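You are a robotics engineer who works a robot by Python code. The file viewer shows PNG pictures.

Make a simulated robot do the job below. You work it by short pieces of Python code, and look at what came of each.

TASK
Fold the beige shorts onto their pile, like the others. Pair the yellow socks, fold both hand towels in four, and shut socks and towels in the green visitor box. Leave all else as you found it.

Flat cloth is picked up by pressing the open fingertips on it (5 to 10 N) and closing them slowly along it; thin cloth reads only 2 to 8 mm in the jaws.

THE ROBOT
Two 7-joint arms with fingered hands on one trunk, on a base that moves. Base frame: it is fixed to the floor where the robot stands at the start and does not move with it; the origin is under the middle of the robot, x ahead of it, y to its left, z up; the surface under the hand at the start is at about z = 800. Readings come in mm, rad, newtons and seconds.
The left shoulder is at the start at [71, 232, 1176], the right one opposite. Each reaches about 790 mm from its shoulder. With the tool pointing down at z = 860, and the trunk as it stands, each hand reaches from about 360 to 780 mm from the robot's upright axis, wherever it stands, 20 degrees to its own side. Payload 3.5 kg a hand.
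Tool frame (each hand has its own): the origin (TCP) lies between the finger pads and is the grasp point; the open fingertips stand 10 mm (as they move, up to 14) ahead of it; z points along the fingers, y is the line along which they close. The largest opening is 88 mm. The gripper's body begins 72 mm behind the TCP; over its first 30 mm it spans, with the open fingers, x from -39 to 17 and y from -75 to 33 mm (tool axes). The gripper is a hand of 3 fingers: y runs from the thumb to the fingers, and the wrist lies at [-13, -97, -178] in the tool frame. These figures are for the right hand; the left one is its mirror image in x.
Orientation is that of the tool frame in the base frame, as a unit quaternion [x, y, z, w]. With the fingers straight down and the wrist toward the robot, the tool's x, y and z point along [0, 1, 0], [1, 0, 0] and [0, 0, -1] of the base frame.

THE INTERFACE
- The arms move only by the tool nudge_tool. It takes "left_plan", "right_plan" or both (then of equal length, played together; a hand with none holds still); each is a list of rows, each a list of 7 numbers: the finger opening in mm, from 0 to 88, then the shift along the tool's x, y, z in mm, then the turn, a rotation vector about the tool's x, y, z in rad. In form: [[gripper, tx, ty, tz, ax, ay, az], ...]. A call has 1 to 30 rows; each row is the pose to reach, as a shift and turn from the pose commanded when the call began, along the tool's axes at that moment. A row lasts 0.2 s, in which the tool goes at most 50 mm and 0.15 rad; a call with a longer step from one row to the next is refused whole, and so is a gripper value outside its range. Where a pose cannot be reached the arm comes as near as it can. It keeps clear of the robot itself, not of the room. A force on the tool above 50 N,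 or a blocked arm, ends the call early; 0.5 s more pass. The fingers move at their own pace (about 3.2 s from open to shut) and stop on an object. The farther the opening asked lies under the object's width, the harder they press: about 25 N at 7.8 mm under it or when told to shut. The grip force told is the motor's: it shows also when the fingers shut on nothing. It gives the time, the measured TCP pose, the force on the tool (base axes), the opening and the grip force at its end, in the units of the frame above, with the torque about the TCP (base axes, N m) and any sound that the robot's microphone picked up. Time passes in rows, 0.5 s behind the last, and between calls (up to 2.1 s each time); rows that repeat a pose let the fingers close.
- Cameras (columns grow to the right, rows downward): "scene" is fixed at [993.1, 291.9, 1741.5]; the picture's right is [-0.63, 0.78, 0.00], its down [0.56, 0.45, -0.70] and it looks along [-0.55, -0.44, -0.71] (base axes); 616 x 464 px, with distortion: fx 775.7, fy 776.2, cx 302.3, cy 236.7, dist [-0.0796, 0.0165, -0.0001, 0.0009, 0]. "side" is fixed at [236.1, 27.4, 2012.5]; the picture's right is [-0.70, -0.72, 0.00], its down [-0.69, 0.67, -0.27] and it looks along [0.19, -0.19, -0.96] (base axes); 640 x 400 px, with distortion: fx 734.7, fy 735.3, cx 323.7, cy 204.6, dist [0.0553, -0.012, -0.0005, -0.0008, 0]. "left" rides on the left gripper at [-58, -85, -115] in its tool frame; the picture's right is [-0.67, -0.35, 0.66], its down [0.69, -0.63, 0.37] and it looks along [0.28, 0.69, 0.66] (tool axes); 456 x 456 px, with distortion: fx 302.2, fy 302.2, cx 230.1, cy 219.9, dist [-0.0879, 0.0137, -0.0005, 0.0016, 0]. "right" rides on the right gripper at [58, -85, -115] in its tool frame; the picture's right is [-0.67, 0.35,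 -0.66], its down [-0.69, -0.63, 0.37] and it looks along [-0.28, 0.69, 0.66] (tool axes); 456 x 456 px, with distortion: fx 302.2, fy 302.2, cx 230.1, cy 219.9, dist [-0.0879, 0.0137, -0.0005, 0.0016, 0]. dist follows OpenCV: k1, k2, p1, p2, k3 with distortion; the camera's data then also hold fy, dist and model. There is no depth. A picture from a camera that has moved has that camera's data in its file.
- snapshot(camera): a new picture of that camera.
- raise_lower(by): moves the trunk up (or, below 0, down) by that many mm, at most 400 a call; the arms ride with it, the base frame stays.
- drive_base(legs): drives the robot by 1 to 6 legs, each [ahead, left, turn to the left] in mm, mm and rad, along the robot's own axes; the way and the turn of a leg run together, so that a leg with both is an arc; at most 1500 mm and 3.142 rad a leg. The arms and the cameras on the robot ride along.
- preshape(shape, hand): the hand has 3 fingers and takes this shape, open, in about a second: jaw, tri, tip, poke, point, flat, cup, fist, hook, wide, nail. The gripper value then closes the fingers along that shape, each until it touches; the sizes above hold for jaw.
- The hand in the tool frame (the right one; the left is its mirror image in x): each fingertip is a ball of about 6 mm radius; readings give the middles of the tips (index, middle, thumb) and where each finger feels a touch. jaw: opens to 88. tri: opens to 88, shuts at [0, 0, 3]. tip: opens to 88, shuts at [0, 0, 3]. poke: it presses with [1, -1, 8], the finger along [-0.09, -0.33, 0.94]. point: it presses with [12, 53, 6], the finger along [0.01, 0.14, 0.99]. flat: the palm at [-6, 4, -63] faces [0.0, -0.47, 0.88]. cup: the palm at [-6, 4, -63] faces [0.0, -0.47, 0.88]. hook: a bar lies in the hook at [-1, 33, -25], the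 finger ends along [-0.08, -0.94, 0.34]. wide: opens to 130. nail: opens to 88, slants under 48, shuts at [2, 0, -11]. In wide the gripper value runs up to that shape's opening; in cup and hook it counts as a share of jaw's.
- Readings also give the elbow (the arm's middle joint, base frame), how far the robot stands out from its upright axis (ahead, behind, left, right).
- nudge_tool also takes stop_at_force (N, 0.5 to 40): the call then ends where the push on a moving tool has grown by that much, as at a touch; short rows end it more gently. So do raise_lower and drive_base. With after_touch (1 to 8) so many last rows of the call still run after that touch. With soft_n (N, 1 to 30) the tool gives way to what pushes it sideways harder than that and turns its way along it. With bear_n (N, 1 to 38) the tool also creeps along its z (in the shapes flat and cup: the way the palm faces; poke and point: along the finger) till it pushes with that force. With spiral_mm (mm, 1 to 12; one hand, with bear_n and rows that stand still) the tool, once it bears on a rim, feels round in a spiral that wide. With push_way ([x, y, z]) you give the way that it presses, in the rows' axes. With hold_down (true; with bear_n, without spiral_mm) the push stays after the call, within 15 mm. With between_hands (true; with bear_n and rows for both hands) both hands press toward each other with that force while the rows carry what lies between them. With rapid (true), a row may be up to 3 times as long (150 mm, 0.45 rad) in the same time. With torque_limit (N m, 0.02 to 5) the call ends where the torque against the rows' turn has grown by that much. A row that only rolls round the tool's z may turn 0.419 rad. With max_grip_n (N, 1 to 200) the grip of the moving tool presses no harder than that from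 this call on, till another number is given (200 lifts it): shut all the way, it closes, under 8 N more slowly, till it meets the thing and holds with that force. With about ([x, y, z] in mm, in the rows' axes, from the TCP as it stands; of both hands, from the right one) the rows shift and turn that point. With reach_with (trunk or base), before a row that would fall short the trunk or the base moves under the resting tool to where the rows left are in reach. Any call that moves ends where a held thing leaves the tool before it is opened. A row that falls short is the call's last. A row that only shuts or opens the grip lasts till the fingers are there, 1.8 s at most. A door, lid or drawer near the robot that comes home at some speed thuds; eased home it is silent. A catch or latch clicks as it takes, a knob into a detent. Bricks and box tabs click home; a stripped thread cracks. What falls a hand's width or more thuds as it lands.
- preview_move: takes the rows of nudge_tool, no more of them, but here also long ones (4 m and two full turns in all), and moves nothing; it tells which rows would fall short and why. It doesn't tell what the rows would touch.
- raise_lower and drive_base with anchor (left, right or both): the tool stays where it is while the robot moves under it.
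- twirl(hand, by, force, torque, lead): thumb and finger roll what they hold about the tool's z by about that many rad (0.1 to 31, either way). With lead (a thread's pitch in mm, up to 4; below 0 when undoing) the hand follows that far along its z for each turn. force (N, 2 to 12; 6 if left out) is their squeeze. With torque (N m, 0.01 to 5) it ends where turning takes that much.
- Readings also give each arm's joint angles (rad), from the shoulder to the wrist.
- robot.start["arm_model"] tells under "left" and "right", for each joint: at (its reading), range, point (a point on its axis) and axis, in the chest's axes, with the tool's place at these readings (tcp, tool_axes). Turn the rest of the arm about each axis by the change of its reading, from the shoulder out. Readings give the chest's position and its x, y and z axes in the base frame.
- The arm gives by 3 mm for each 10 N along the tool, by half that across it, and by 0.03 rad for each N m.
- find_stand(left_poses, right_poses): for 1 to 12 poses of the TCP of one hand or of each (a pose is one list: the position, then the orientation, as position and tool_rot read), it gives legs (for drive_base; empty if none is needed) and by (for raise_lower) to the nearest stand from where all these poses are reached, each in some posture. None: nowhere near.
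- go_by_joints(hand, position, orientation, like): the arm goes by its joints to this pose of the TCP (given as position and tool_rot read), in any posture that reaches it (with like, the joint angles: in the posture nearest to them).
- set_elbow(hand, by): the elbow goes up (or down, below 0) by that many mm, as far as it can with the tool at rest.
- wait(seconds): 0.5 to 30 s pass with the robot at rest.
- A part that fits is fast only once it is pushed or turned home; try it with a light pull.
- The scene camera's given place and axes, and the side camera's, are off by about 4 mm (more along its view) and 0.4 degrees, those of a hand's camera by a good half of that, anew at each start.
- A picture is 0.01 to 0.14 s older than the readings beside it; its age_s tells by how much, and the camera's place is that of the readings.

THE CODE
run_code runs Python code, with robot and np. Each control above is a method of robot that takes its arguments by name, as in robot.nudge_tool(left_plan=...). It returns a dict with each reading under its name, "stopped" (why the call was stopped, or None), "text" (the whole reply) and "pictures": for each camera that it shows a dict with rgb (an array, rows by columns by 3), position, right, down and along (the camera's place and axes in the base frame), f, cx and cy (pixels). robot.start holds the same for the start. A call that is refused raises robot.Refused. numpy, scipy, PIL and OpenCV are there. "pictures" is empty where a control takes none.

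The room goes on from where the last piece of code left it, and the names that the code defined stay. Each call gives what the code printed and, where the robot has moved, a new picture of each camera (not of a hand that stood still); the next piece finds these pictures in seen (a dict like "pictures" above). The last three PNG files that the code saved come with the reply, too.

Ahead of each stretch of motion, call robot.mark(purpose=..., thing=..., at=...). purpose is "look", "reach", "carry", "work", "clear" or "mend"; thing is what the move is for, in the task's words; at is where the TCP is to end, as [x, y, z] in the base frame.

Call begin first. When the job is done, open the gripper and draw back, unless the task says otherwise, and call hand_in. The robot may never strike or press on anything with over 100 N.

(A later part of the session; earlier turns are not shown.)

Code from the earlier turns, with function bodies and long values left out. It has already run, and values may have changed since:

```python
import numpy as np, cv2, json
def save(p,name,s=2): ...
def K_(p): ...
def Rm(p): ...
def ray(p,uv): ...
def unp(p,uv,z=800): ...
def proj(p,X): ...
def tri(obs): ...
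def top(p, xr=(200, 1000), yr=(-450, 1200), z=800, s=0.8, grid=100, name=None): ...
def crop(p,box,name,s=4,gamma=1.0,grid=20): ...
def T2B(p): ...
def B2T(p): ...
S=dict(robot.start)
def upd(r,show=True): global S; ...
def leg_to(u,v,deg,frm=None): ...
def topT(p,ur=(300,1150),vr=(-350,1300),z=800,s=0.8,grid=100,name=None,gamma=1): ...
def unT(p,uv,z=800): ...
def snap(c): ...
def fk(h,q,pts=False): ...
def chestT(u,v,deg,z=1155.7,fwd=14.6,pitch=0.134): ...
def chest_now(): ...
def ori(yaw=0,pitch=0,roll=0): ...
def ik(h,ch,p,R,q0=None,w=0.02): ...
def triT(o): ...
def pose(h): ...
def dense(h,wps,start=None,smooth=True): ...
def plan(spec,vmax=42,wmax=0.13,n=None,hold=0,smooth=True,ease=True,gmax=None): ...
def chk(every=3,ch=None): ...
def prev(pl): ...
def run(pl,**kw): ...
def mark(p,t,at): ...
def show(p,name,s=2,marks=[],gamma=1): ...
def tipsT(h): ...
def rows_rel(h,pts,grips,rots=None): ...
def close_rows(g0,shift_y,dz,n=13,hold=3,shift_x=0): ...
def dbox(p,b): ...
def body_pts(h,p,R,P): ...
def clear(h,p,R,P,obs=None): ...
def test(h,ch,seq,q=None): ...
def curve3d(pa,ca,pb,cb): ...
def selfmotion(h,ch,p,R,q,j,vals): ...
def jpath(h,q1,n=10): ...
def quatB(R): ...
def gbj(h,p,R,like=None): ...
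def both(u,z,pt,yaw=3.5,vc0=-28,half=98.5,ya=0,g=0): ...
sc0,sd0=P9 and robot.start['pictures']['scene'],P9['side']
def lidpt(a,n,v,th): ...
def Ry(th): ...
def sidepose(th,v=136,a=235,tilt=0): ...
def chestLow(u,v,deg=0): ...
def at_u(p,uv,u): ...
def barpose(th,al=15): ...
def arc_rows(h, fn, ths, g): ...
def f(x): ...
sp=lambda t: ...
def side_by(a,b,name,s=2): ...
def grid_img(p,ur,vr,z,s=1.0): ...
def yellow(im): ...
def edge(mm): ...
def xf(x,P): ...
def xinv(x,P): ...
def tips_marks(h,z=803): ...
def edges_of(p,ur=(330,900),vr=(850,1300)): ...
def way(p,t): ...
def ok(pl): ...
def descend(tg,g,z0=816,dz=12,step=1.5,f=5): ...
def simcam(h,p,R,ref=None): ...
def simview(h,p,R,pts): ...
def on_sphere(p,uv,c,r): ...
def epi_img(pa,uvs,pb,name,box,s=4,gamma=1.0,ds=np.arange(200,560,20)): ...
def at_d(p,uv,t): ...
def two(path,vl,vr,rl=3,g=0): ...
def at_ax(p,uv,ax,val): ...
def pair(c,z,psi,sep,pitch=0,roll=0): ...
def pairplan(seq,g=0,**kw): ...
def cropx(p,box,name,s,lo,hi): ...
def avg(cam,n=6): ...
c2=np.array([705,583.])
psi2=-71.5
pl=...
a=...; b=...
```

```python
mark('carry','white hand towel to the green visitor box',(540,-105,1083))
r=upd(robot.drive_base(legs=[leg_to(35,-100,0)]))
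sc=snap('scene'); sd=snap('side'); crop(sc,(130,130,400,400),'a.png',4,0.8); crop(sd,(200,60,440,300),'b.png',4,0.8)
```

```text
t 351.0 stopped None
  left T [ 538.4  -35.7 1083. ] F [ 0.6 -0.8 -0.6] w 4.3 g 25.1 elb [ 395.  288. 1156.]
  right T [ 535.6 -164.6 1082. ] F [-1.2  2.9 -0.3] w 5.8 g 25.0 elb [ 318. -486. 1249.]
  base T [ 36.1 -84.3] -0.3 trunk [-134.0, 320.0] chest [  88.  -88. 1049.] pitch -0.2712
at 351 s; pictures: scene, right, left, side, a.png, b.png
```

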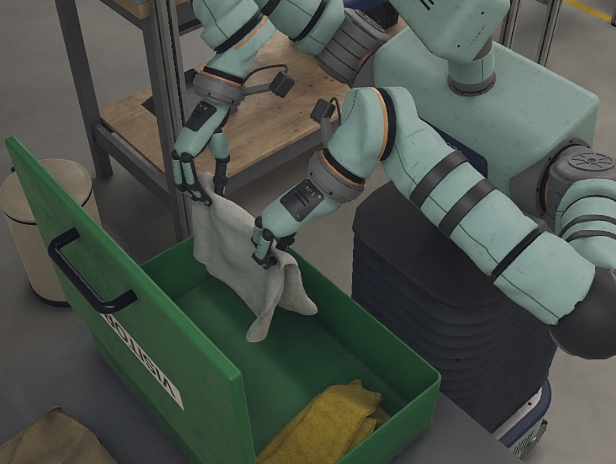

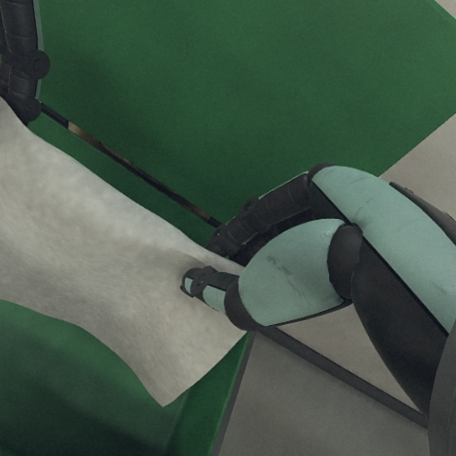

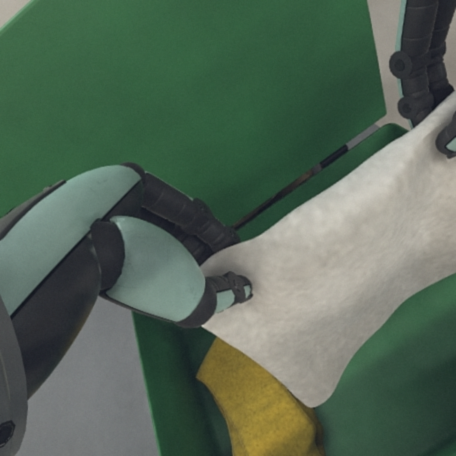

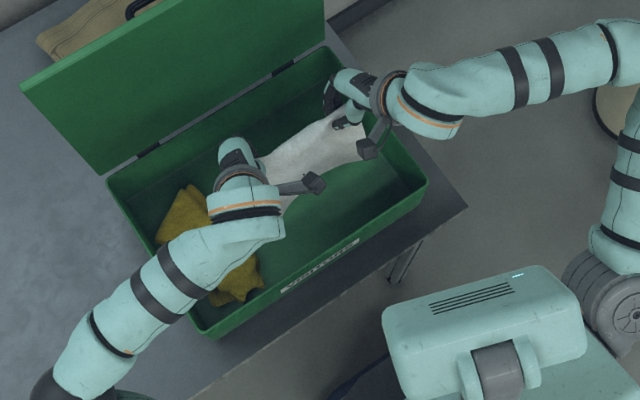

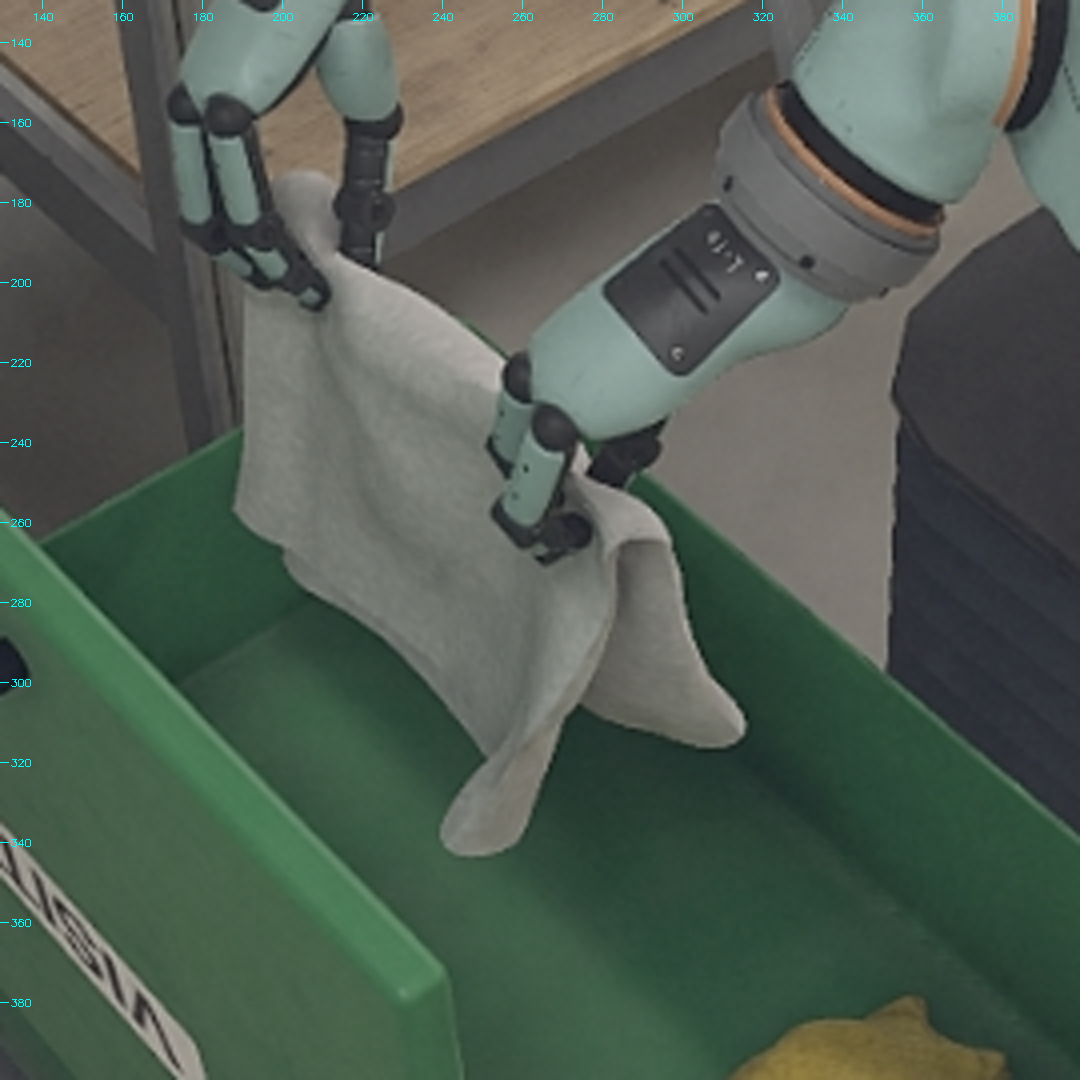

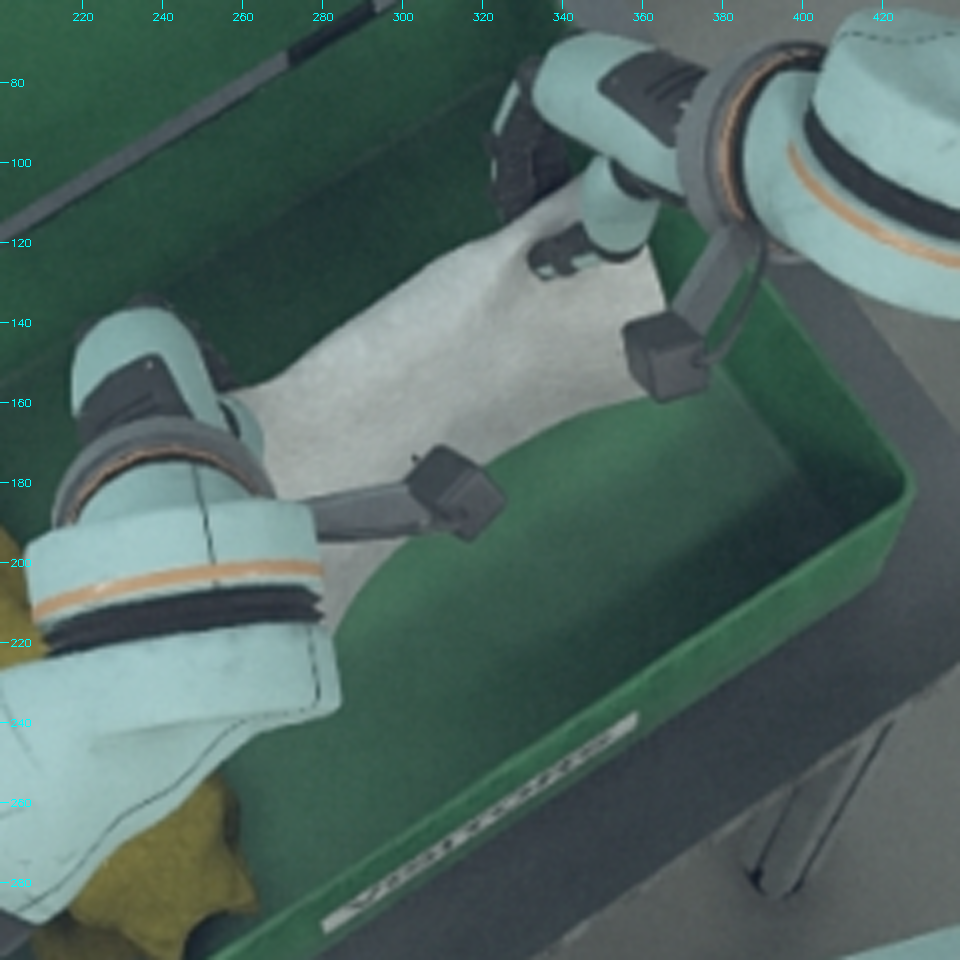

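```python
vb=-112
pl=pairplan([((526,-108),1020,0,129,-5,15),((508,vb),945,0,129,-22,15),((528,vb),918,0,129,-25,15),((580,vb),880,0,129,-22,15),((620,vb),846,0,129,-15,15),((637,vb),832,0,129,-12,15)],vmax=22,wmax=0.1)
if ok(pl):
    chk(5)
    mark('carry','white hand towel into the green visitor box',(637,vb,832))
    r=run(pl); print(S['left_joint angles'],S['right_joint angles'])
    sc=snap('scene'); sd=snap('side'); crop(sc,(130,200,400,440),'a.png',4,0.7); crop(sd,(200,60,440,300),'b.png',4,0.7)
```

```text
rows 17 every row is in reach
left 0 [ 538.  -36. 1078.] err 0.0 [ 1.96  1.04 -0.95  1.99  2.02 -1.89  2.08] el [ 399.  290. 1151.] wr [ 443.   23. 1247.]
left 5 [515. -46. 980.] err 0.0 [ 1.8   0.99 -1.03  2.04  2.01 -1.82  2.16] el [ 412.  289. 1107.] wr [ 461.   12. 1167.]
left 10 [555. -48. 897.] err 0.0 [ 1.62  0.88 -1.06  1.81  1.93 -1.74  1.95] el [ 425.  274. 1048.] wr [ 533.   11. 1090.]
left 15 [633. -48. 835.] err 0.0 [ 1.49  0.76 -1.05  1.61  1.54 -1.53  1.72] el [427. 256. 998.] wr [ 575.   11. 1021.]
left 16 [637. -48. 832.] err 0.0 [ 1.48  0.76 -1.05  1.6   1.51 -1.52  1.7 ] el [427. 255. 996.] wr [ 577.   11. 1017.]
right 0 [ 535. -165. 1077.] err 0.0 [ 2.48  1.23 -1.64  2.04 -1.89  1.33 -2.02] el [ 322. -485. 1246.] wr [ 438. -222. 1247.]
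right 5 [ 515. -175.  980.] err 0.0 [ 2.29  1.22 -1.69  2.1  -1.82  1.24 -2.  ] el [ 345. -493. 1211.] wr [ 461. -234. 1167.]
right 10 [ 555. -176.  897.] err 0.0 [ 2.09  1.08 -1.74  1.86 -1.73  1.15 -2.14] el [ 387. -470. 1166.] wr [ 533. -235. 1091.]
right 15 [ 633. -176.  835.] err 0.0 [ 1.95  0.95 -1.77  1.66 -1.94  0.93 -2.05] el [ 413. -448. 1124.] wr [ 575. -235. 1021.]
right 16 [ 637. -176.  832.] err 0.0 [ 1.94  0.95 -1.77  1.65 -1.96  0.91 -2.04] el [ 414. -447. 1121.] wr [ 577. -235. 1017.]
t 357.2 stopped None
  left T [636.3 -48.8 832.9] F [-1.2 -0.5  0.9] w 2.9 g 24.9 elb [425. 254. 997.]
  right T [ 635.9 -177.5  832.8] F [-2.9  2.9  1.6] w 2.4 g 24.8 elb [ 411. -451. 1123.]
  base T [ 36.1 -84.1] -0.3 trunk [-134.0, 320.0] chest [  88.  -89. 1048.] pitch -0.2713
   ["left joints allow a turn about the tool's z of: [2.094, -1.571]", "right joints allow a turn about the tool's z of: [1.92, -0.524]"]
[1.478, 0.764, -1.04, 1.616, 1.52, -1.539, 1.717] [1.946, 0.951, -1.766, 1.662, -1.953, 0.925, -2.04]
at 357 s; pictures: scene, right, left, side, a.png, b.png
```

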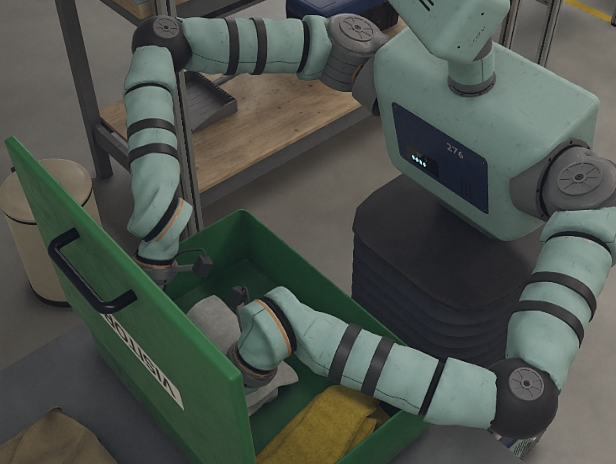

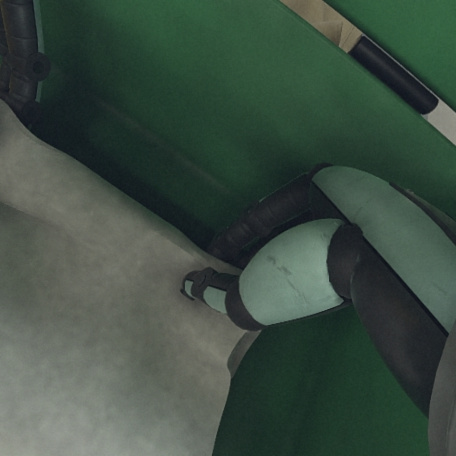

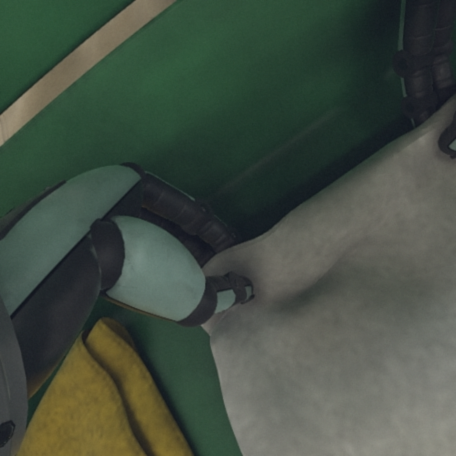

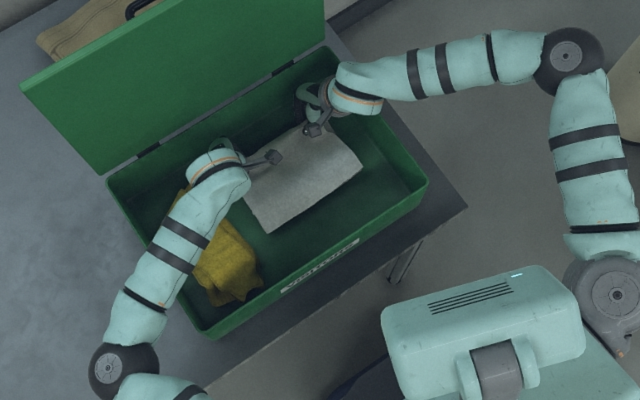

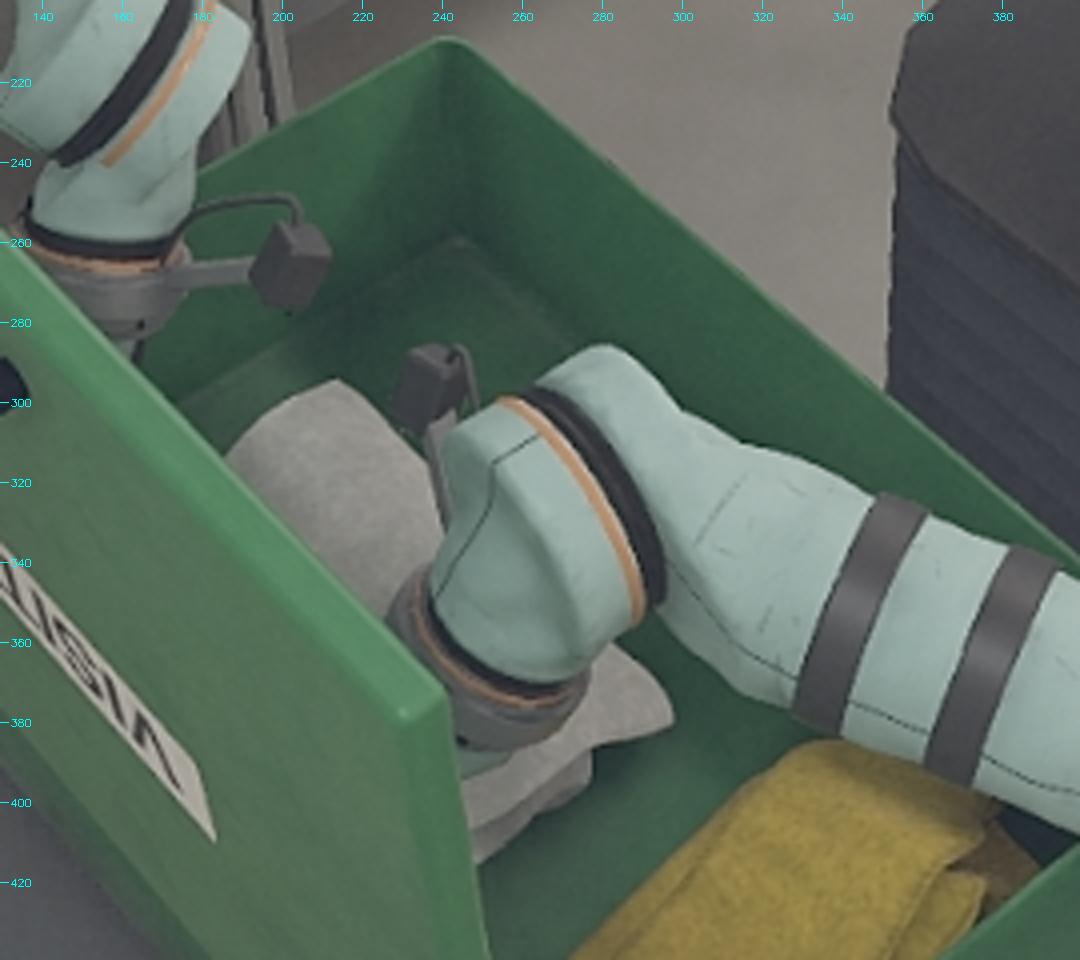

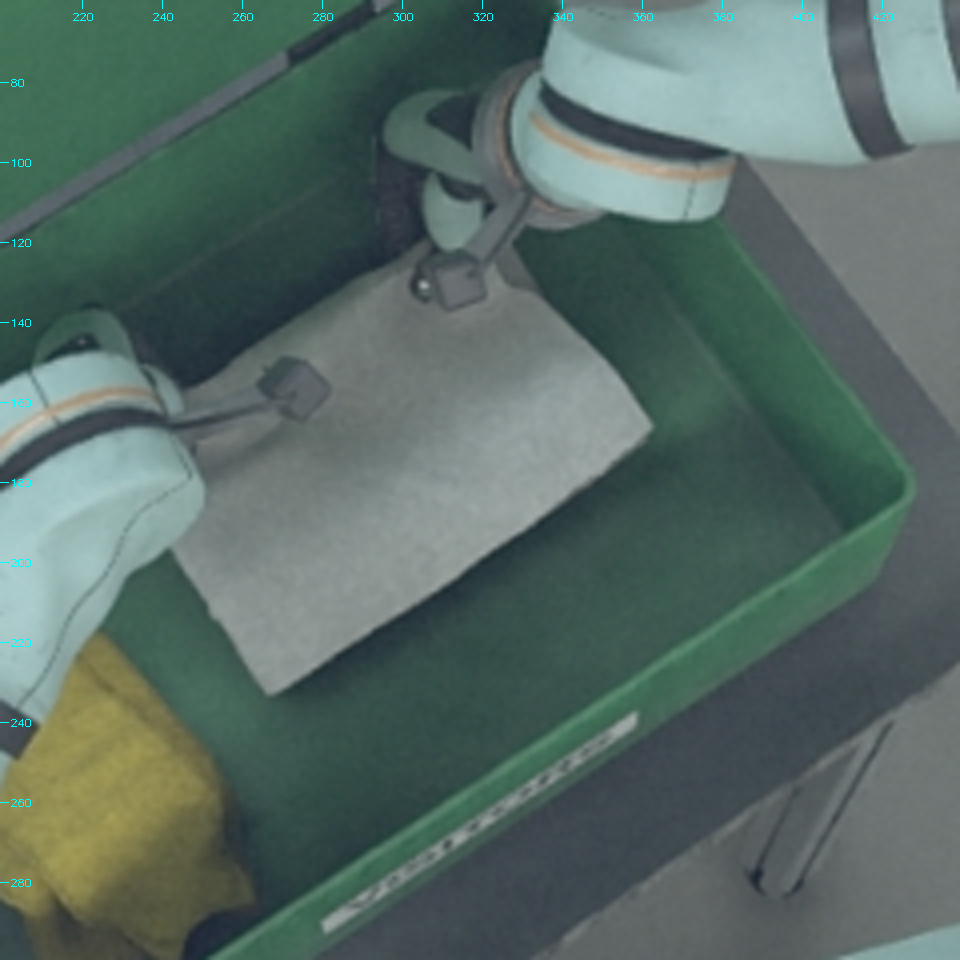

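```python
print('top NL',triT([(sc,(297,378)),(sd,(267,233))]),'top NR',triT([(sc,(213,294)),(sd,(362,166))]))
print('low L',triT([(sc,(277,393)),(sd,(252,212))]), unT(sc,(277,396),806).round())
sca=avg('scene',8); sca['rgb']=sca['rgb'].astype(np.uint8)
crop(sca,(235,350,310,425),'a.png',12,0.6)
epi_img(sd,[(348,145),(333,132),(300,168)],sca,'b.png',(170,280,260,360),10,0.6,ds=np.arange(1180,1290,10))
La=snap('left'); Ra=snap('right'); show(Ra,'c.png',2,gamma=0.6)
```

```text
top NL (array([518.5, -17.1, 821.7]), [1.4, 1.4]) top NR (array([ 521.2, -210.8,  836.8]), [0.1, 0.1])
low L (array([559.9, -14.2, 829.5]), [0.3, 0.3]) [553. -22. 806.]
at 357 s; pictures: a.png, b.png, c.png
```

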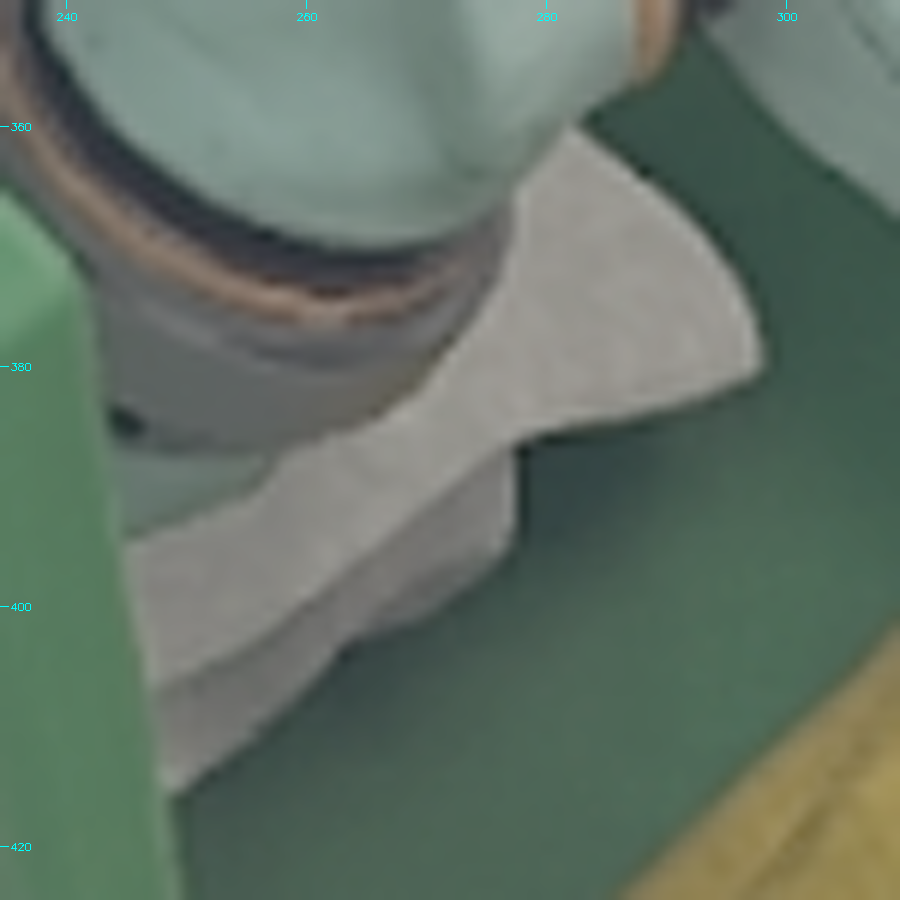

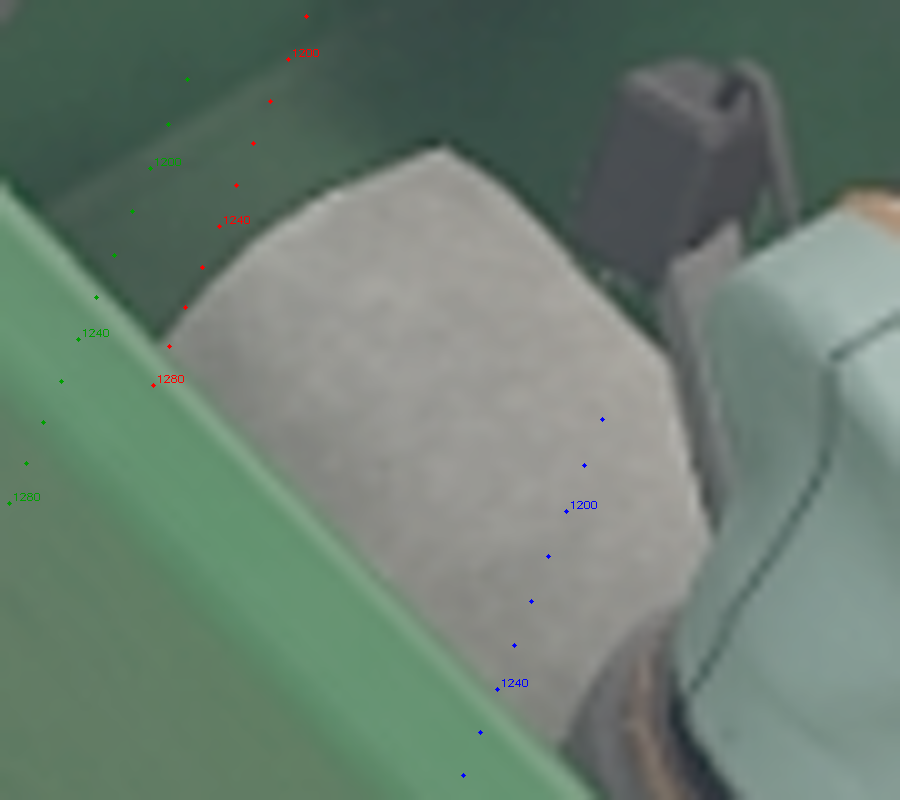

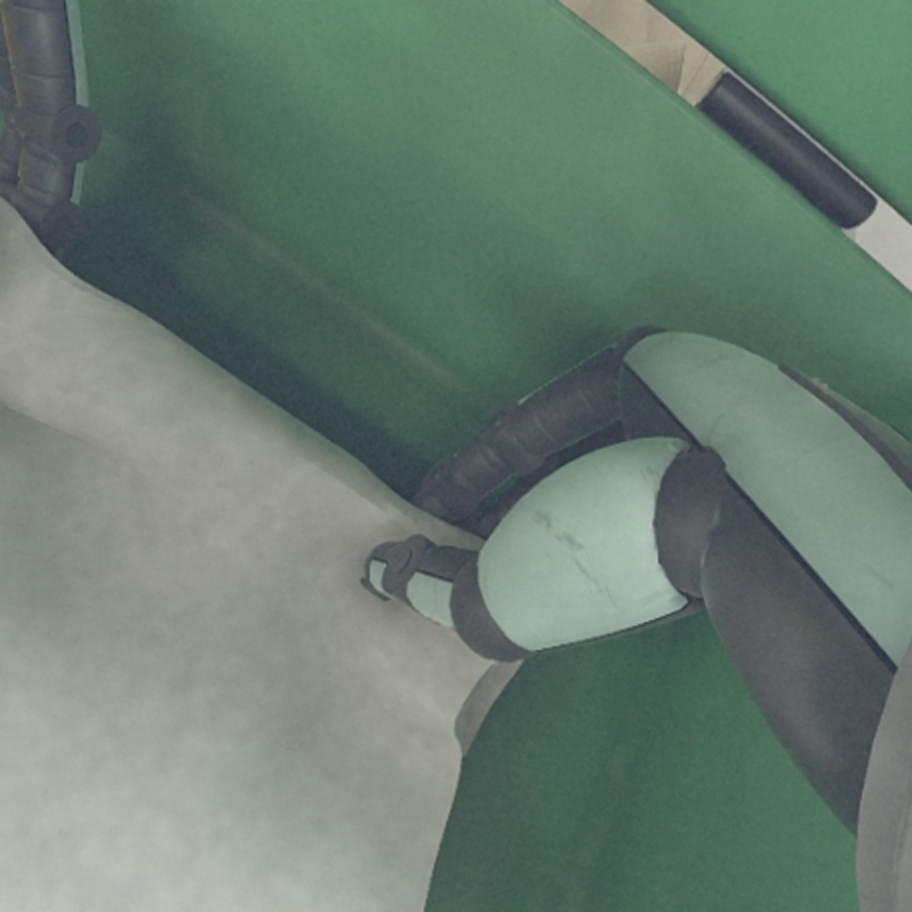

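```python
pl=pairplan([((628,vb),880,0,128,-12,15),((590,vb),950,0,128,-15,15),((505,vb),975,0,128,-20,15)],vmax=24,wmax=0.1)
if ok(pl):
    mark('mend','white hand towel (lower flap curled under)',(505,vb,975))
    r=run(pl)
    sc=snap('scene'); sd=snap('side'); crop(sc,(170,200,380,410),'a.png',5,0.7); crop(sd,(220,90,440,300),'b.png',4,0.7)
```

```text
rows 12 every row is in reach
t 360.1 stopped None
  left T [505.1 -47.8 973.8] F [-0.5 -0.2 -2.1] w 2.7 g 24.5 elb [ 409.  287. 1112.]
  right T [ 504.9 -175.6  973.6] F [1.  2.7 0.7] w 1.3 g 24.2 elb [ 346. -492. 1209.]
  base T [ 36.1 -84.1] -0.3 trunk [-134.0, 320.0] chest [  88.  -89. 1049.] pitch -0.2708
   ["left joints allow a turn about the tool's z of: [2.094, -1.047]", "right joints allow a turn about the tool's z of: [5.585, -0.698]"]
at 361 s; pictures: scene, right, left, side, a.png, b.png
```

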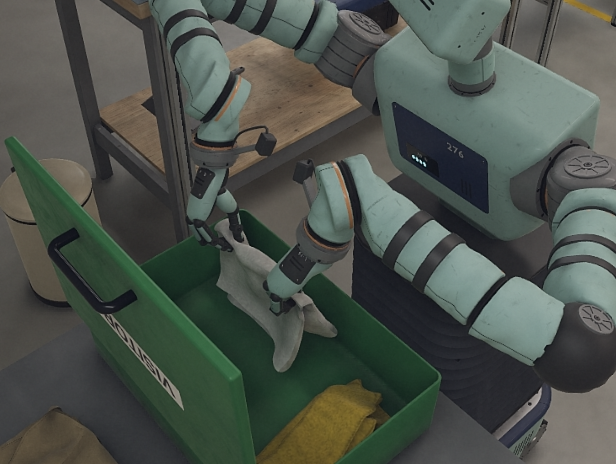

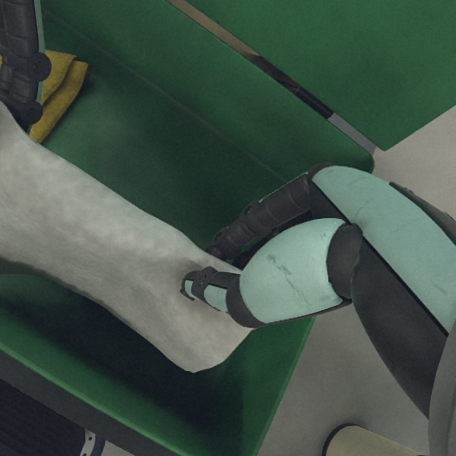

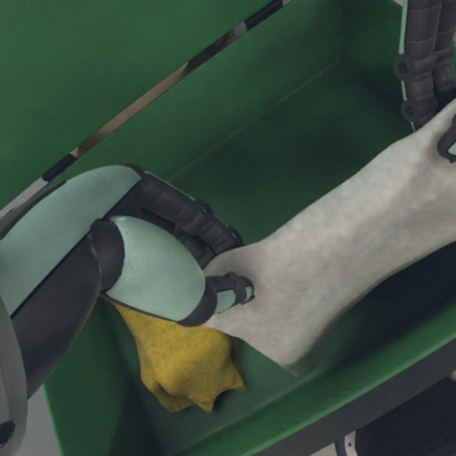

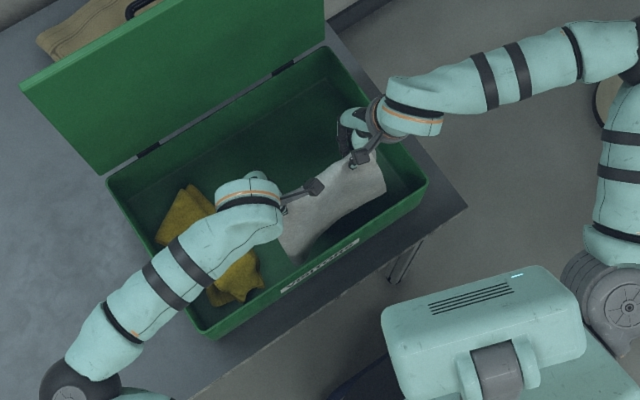

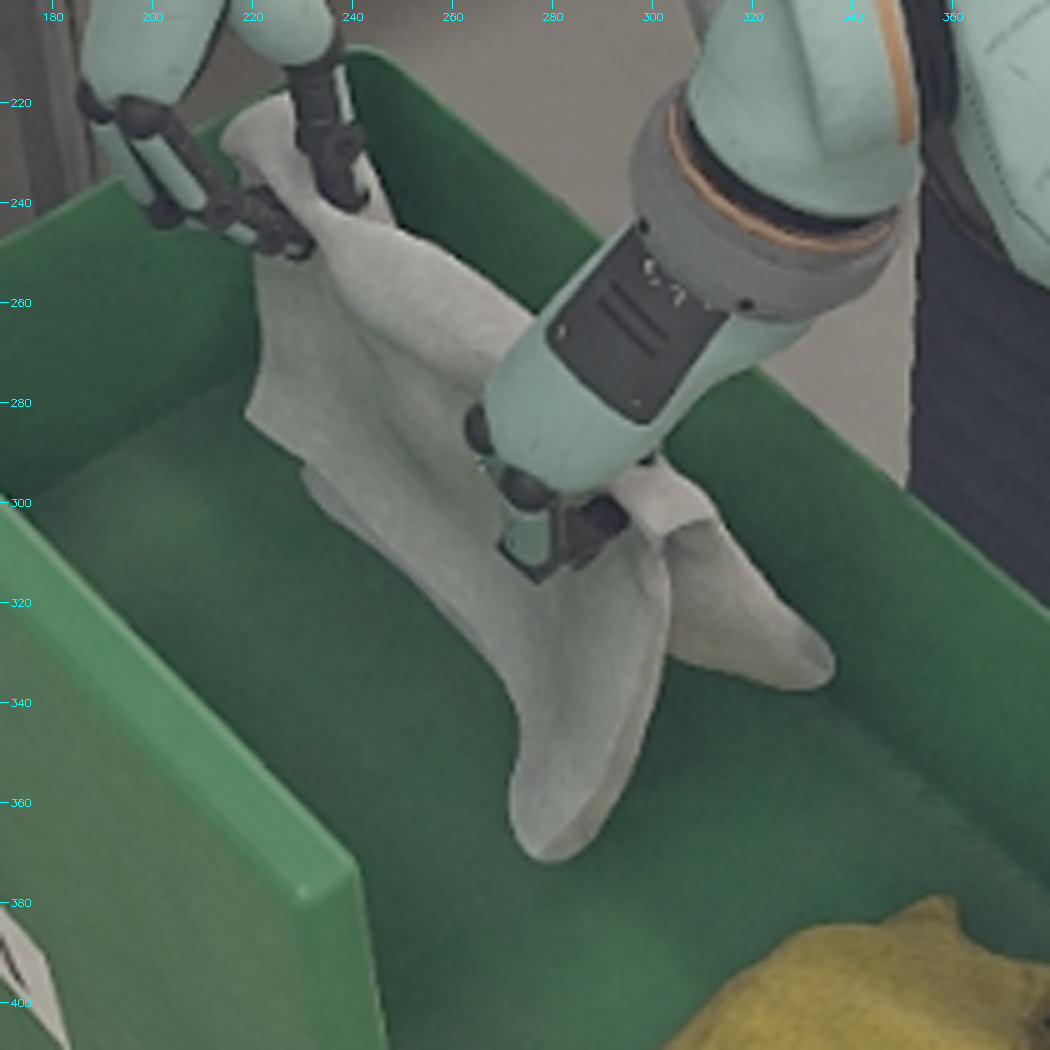

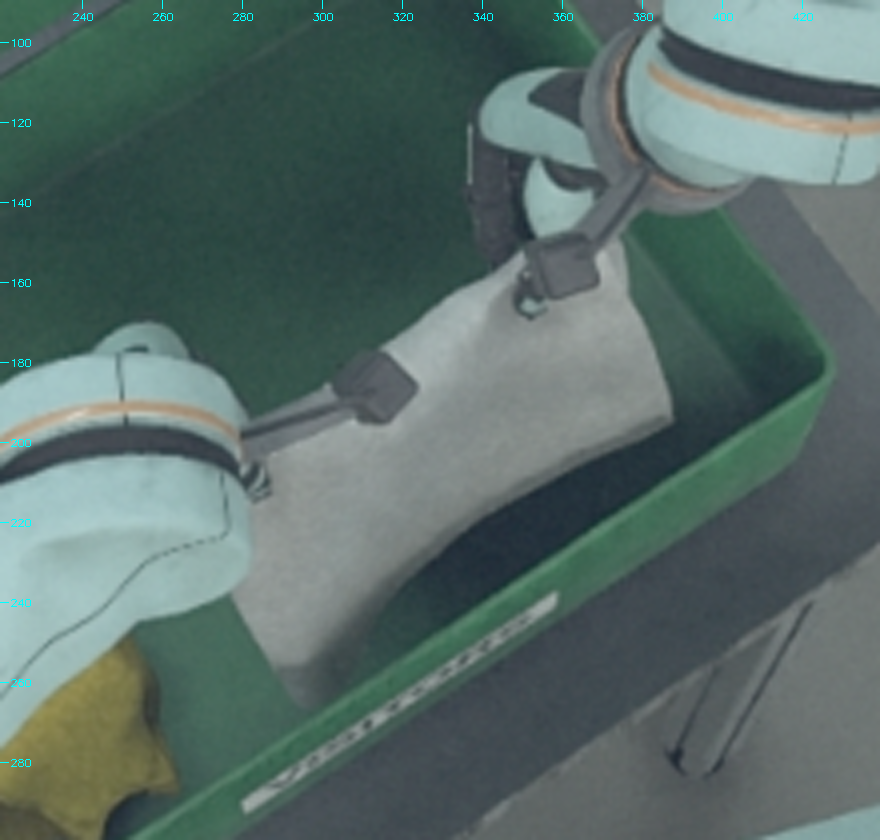

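```python
for v in (-222,-215,-208): print('R',at_ax(sc,(219,282),1,v).round())
for v in (-24,-17,-10): print('L',at_ax(sc,(279,371),1,v).round())
for v in (-125,-112,-100): print('M',at_ax(sc,(256,319),1,v).round())
print('near L',triT([(sc,(335,335)),(sd,(295,266))]),'near R',at_ax(sd,(388,193),1,-212).round())
print(S['left_fingertips'],S['right_fingertips'])
```

```text
R [ 501. -222.  840.]
R [ 505. -215.  849.]
R [ 510. -208.  858.]
L [547. -24. 859.]
L [552. -17. 872.]
L [558. -10. 885.]
M [ 506. -125.  844.]
M [ 515. -112.  864.]
M [ 524. -100.  882.]
near L (array([440.9, -22.6, 848.7]), [1.3, 1.3]) near R [ 452. -212.  867.]
[[-5.9, 6.2, 2.8], [9.2, 10.1, 3.9], [2.1, -6.2, 1.1]] [[5.7, 9.3, 3.9], [-10.8, 4.1, 1.3], [6.4, -7.4, 2.0]]
at 361 s; pictures: none, as the robot has not moved
```

```python
pl=pairplan([((474,vb),962,0,128,-28,15),((470,vb),924,0,128,-32,15),((502,vb),911,0,128,-30,15),((547,vb),904,0,128,-26,15),((592,vb),884,0,128,-20,15),((629,vb),852,0,128,-12,15),((650,vb),831,0,128,-6,15)],vmax=18,wmax=0.1)
if ok(pl):
    mark('mend','white hand towel (lay it again)',(650,vb,831))
    r=run(pl)
    sc=snap('scene'); sd=snap('side'); crop(sc,(170,260,350,440),'a.png',5,0.7); crop(sd,(200,60,440,300),'b.png',4,0.7)
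```

```text
rows 18 every row is in reach
t 366.5 stopped None
  left T [648.3 -48.6 831.7] F [-0.5 -0.7  2.7] w 1.9 g 25.4 elb [422. 257. 992.]
  right T [ 648.5 -176.1  831.3] F [-2.1  1.3  5.4] w 0.1 g 24.4 elb [ 412. -450. 1122.]
  base T [ 36.1 -84.1] -0.3 trunk [-134.0, 320.0] chest [  87.  -89. 1049.] pitch -0.2699
   ["left joints allow a turn about the tool's z of: [2.094, -1.571]", "right joints allow a turn about the tool's z of: [1.92, -0.524]"]
at 366 s; pictures: scene, right, left, side, a.png, b.png
```

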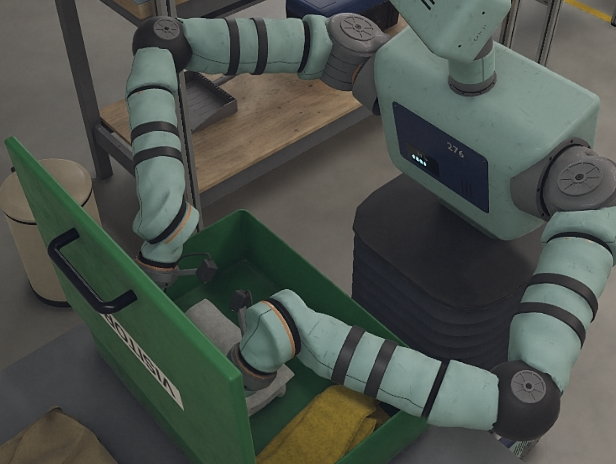

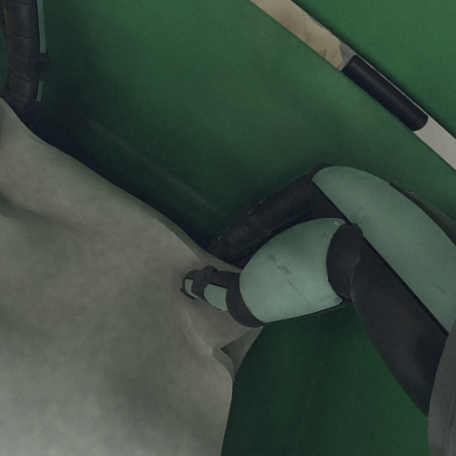

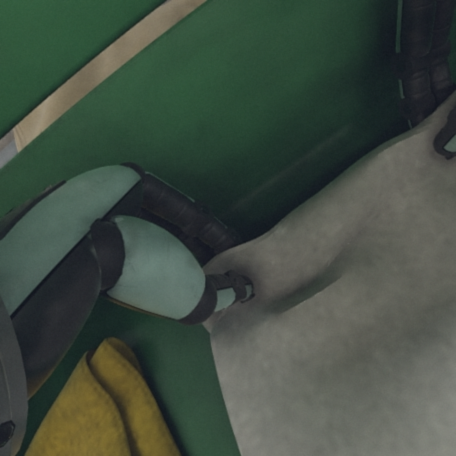

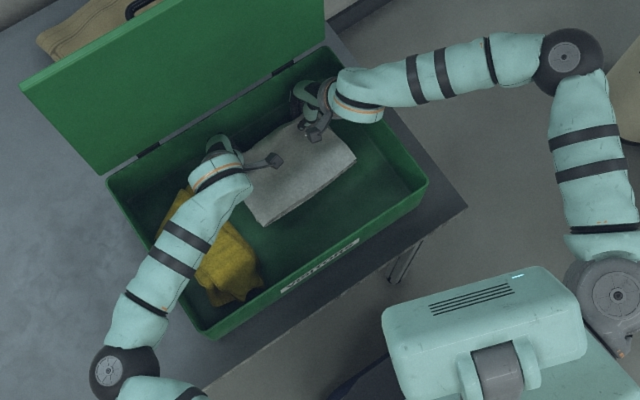

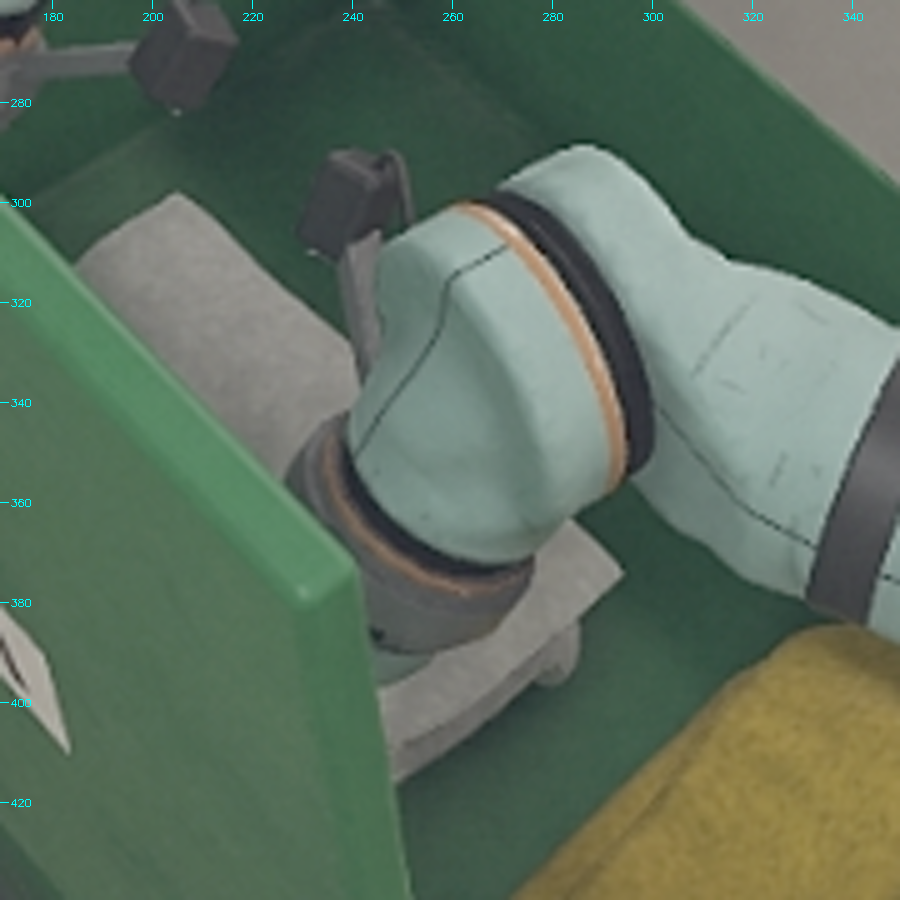

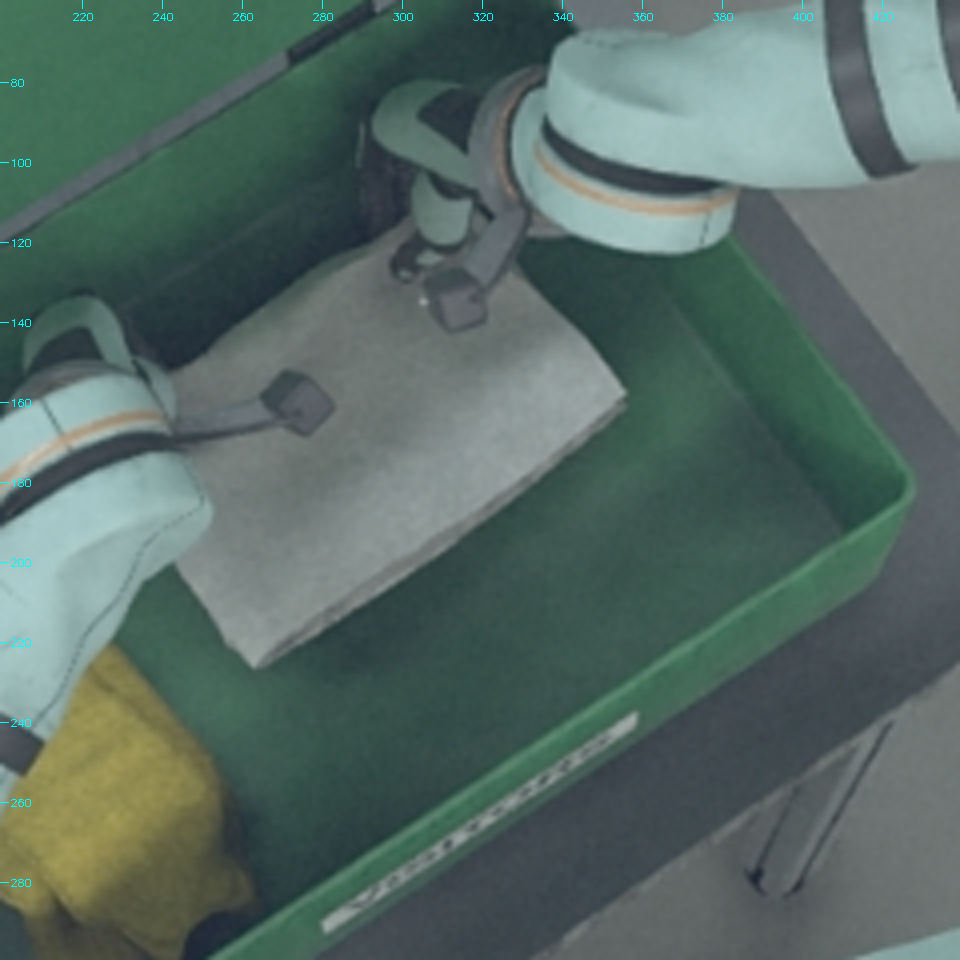

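```python
print('top NL',triT([(sc,(294,374)),(sd,(263,226))]),'top NR',triT([(sc,(205,298)),(sd,(356,158))]))
print([at_ax(sc,uv,1,-16).round() for uv in [(285,386),(280,397),(276,396),(250,415)]])
sca=avg('scene',8); sca['rgb']=sca['rgb'].astype(np.uint8); crop(sca,(235,350,310,425),'a.png',12,0.6)
sda=avg('side',8); sda['rgb']=sda['rgb'].astype(np.uint8); crop(sda,(235,120,370,240),'b.png',7,0.7)
```

```text
top NL (array([526.6, -15.7, 841.4]), [0.2, 0.2]) top NR (array([ 537.3, -209.3,  841.3]), [0.1, 0.1])
[array([543., -16., 828.]), array([553., -16., 810.]), array([560., -16., 820.]), array([607., -16., 820.])]
at 366 s; pictures: a.png, b.png
```

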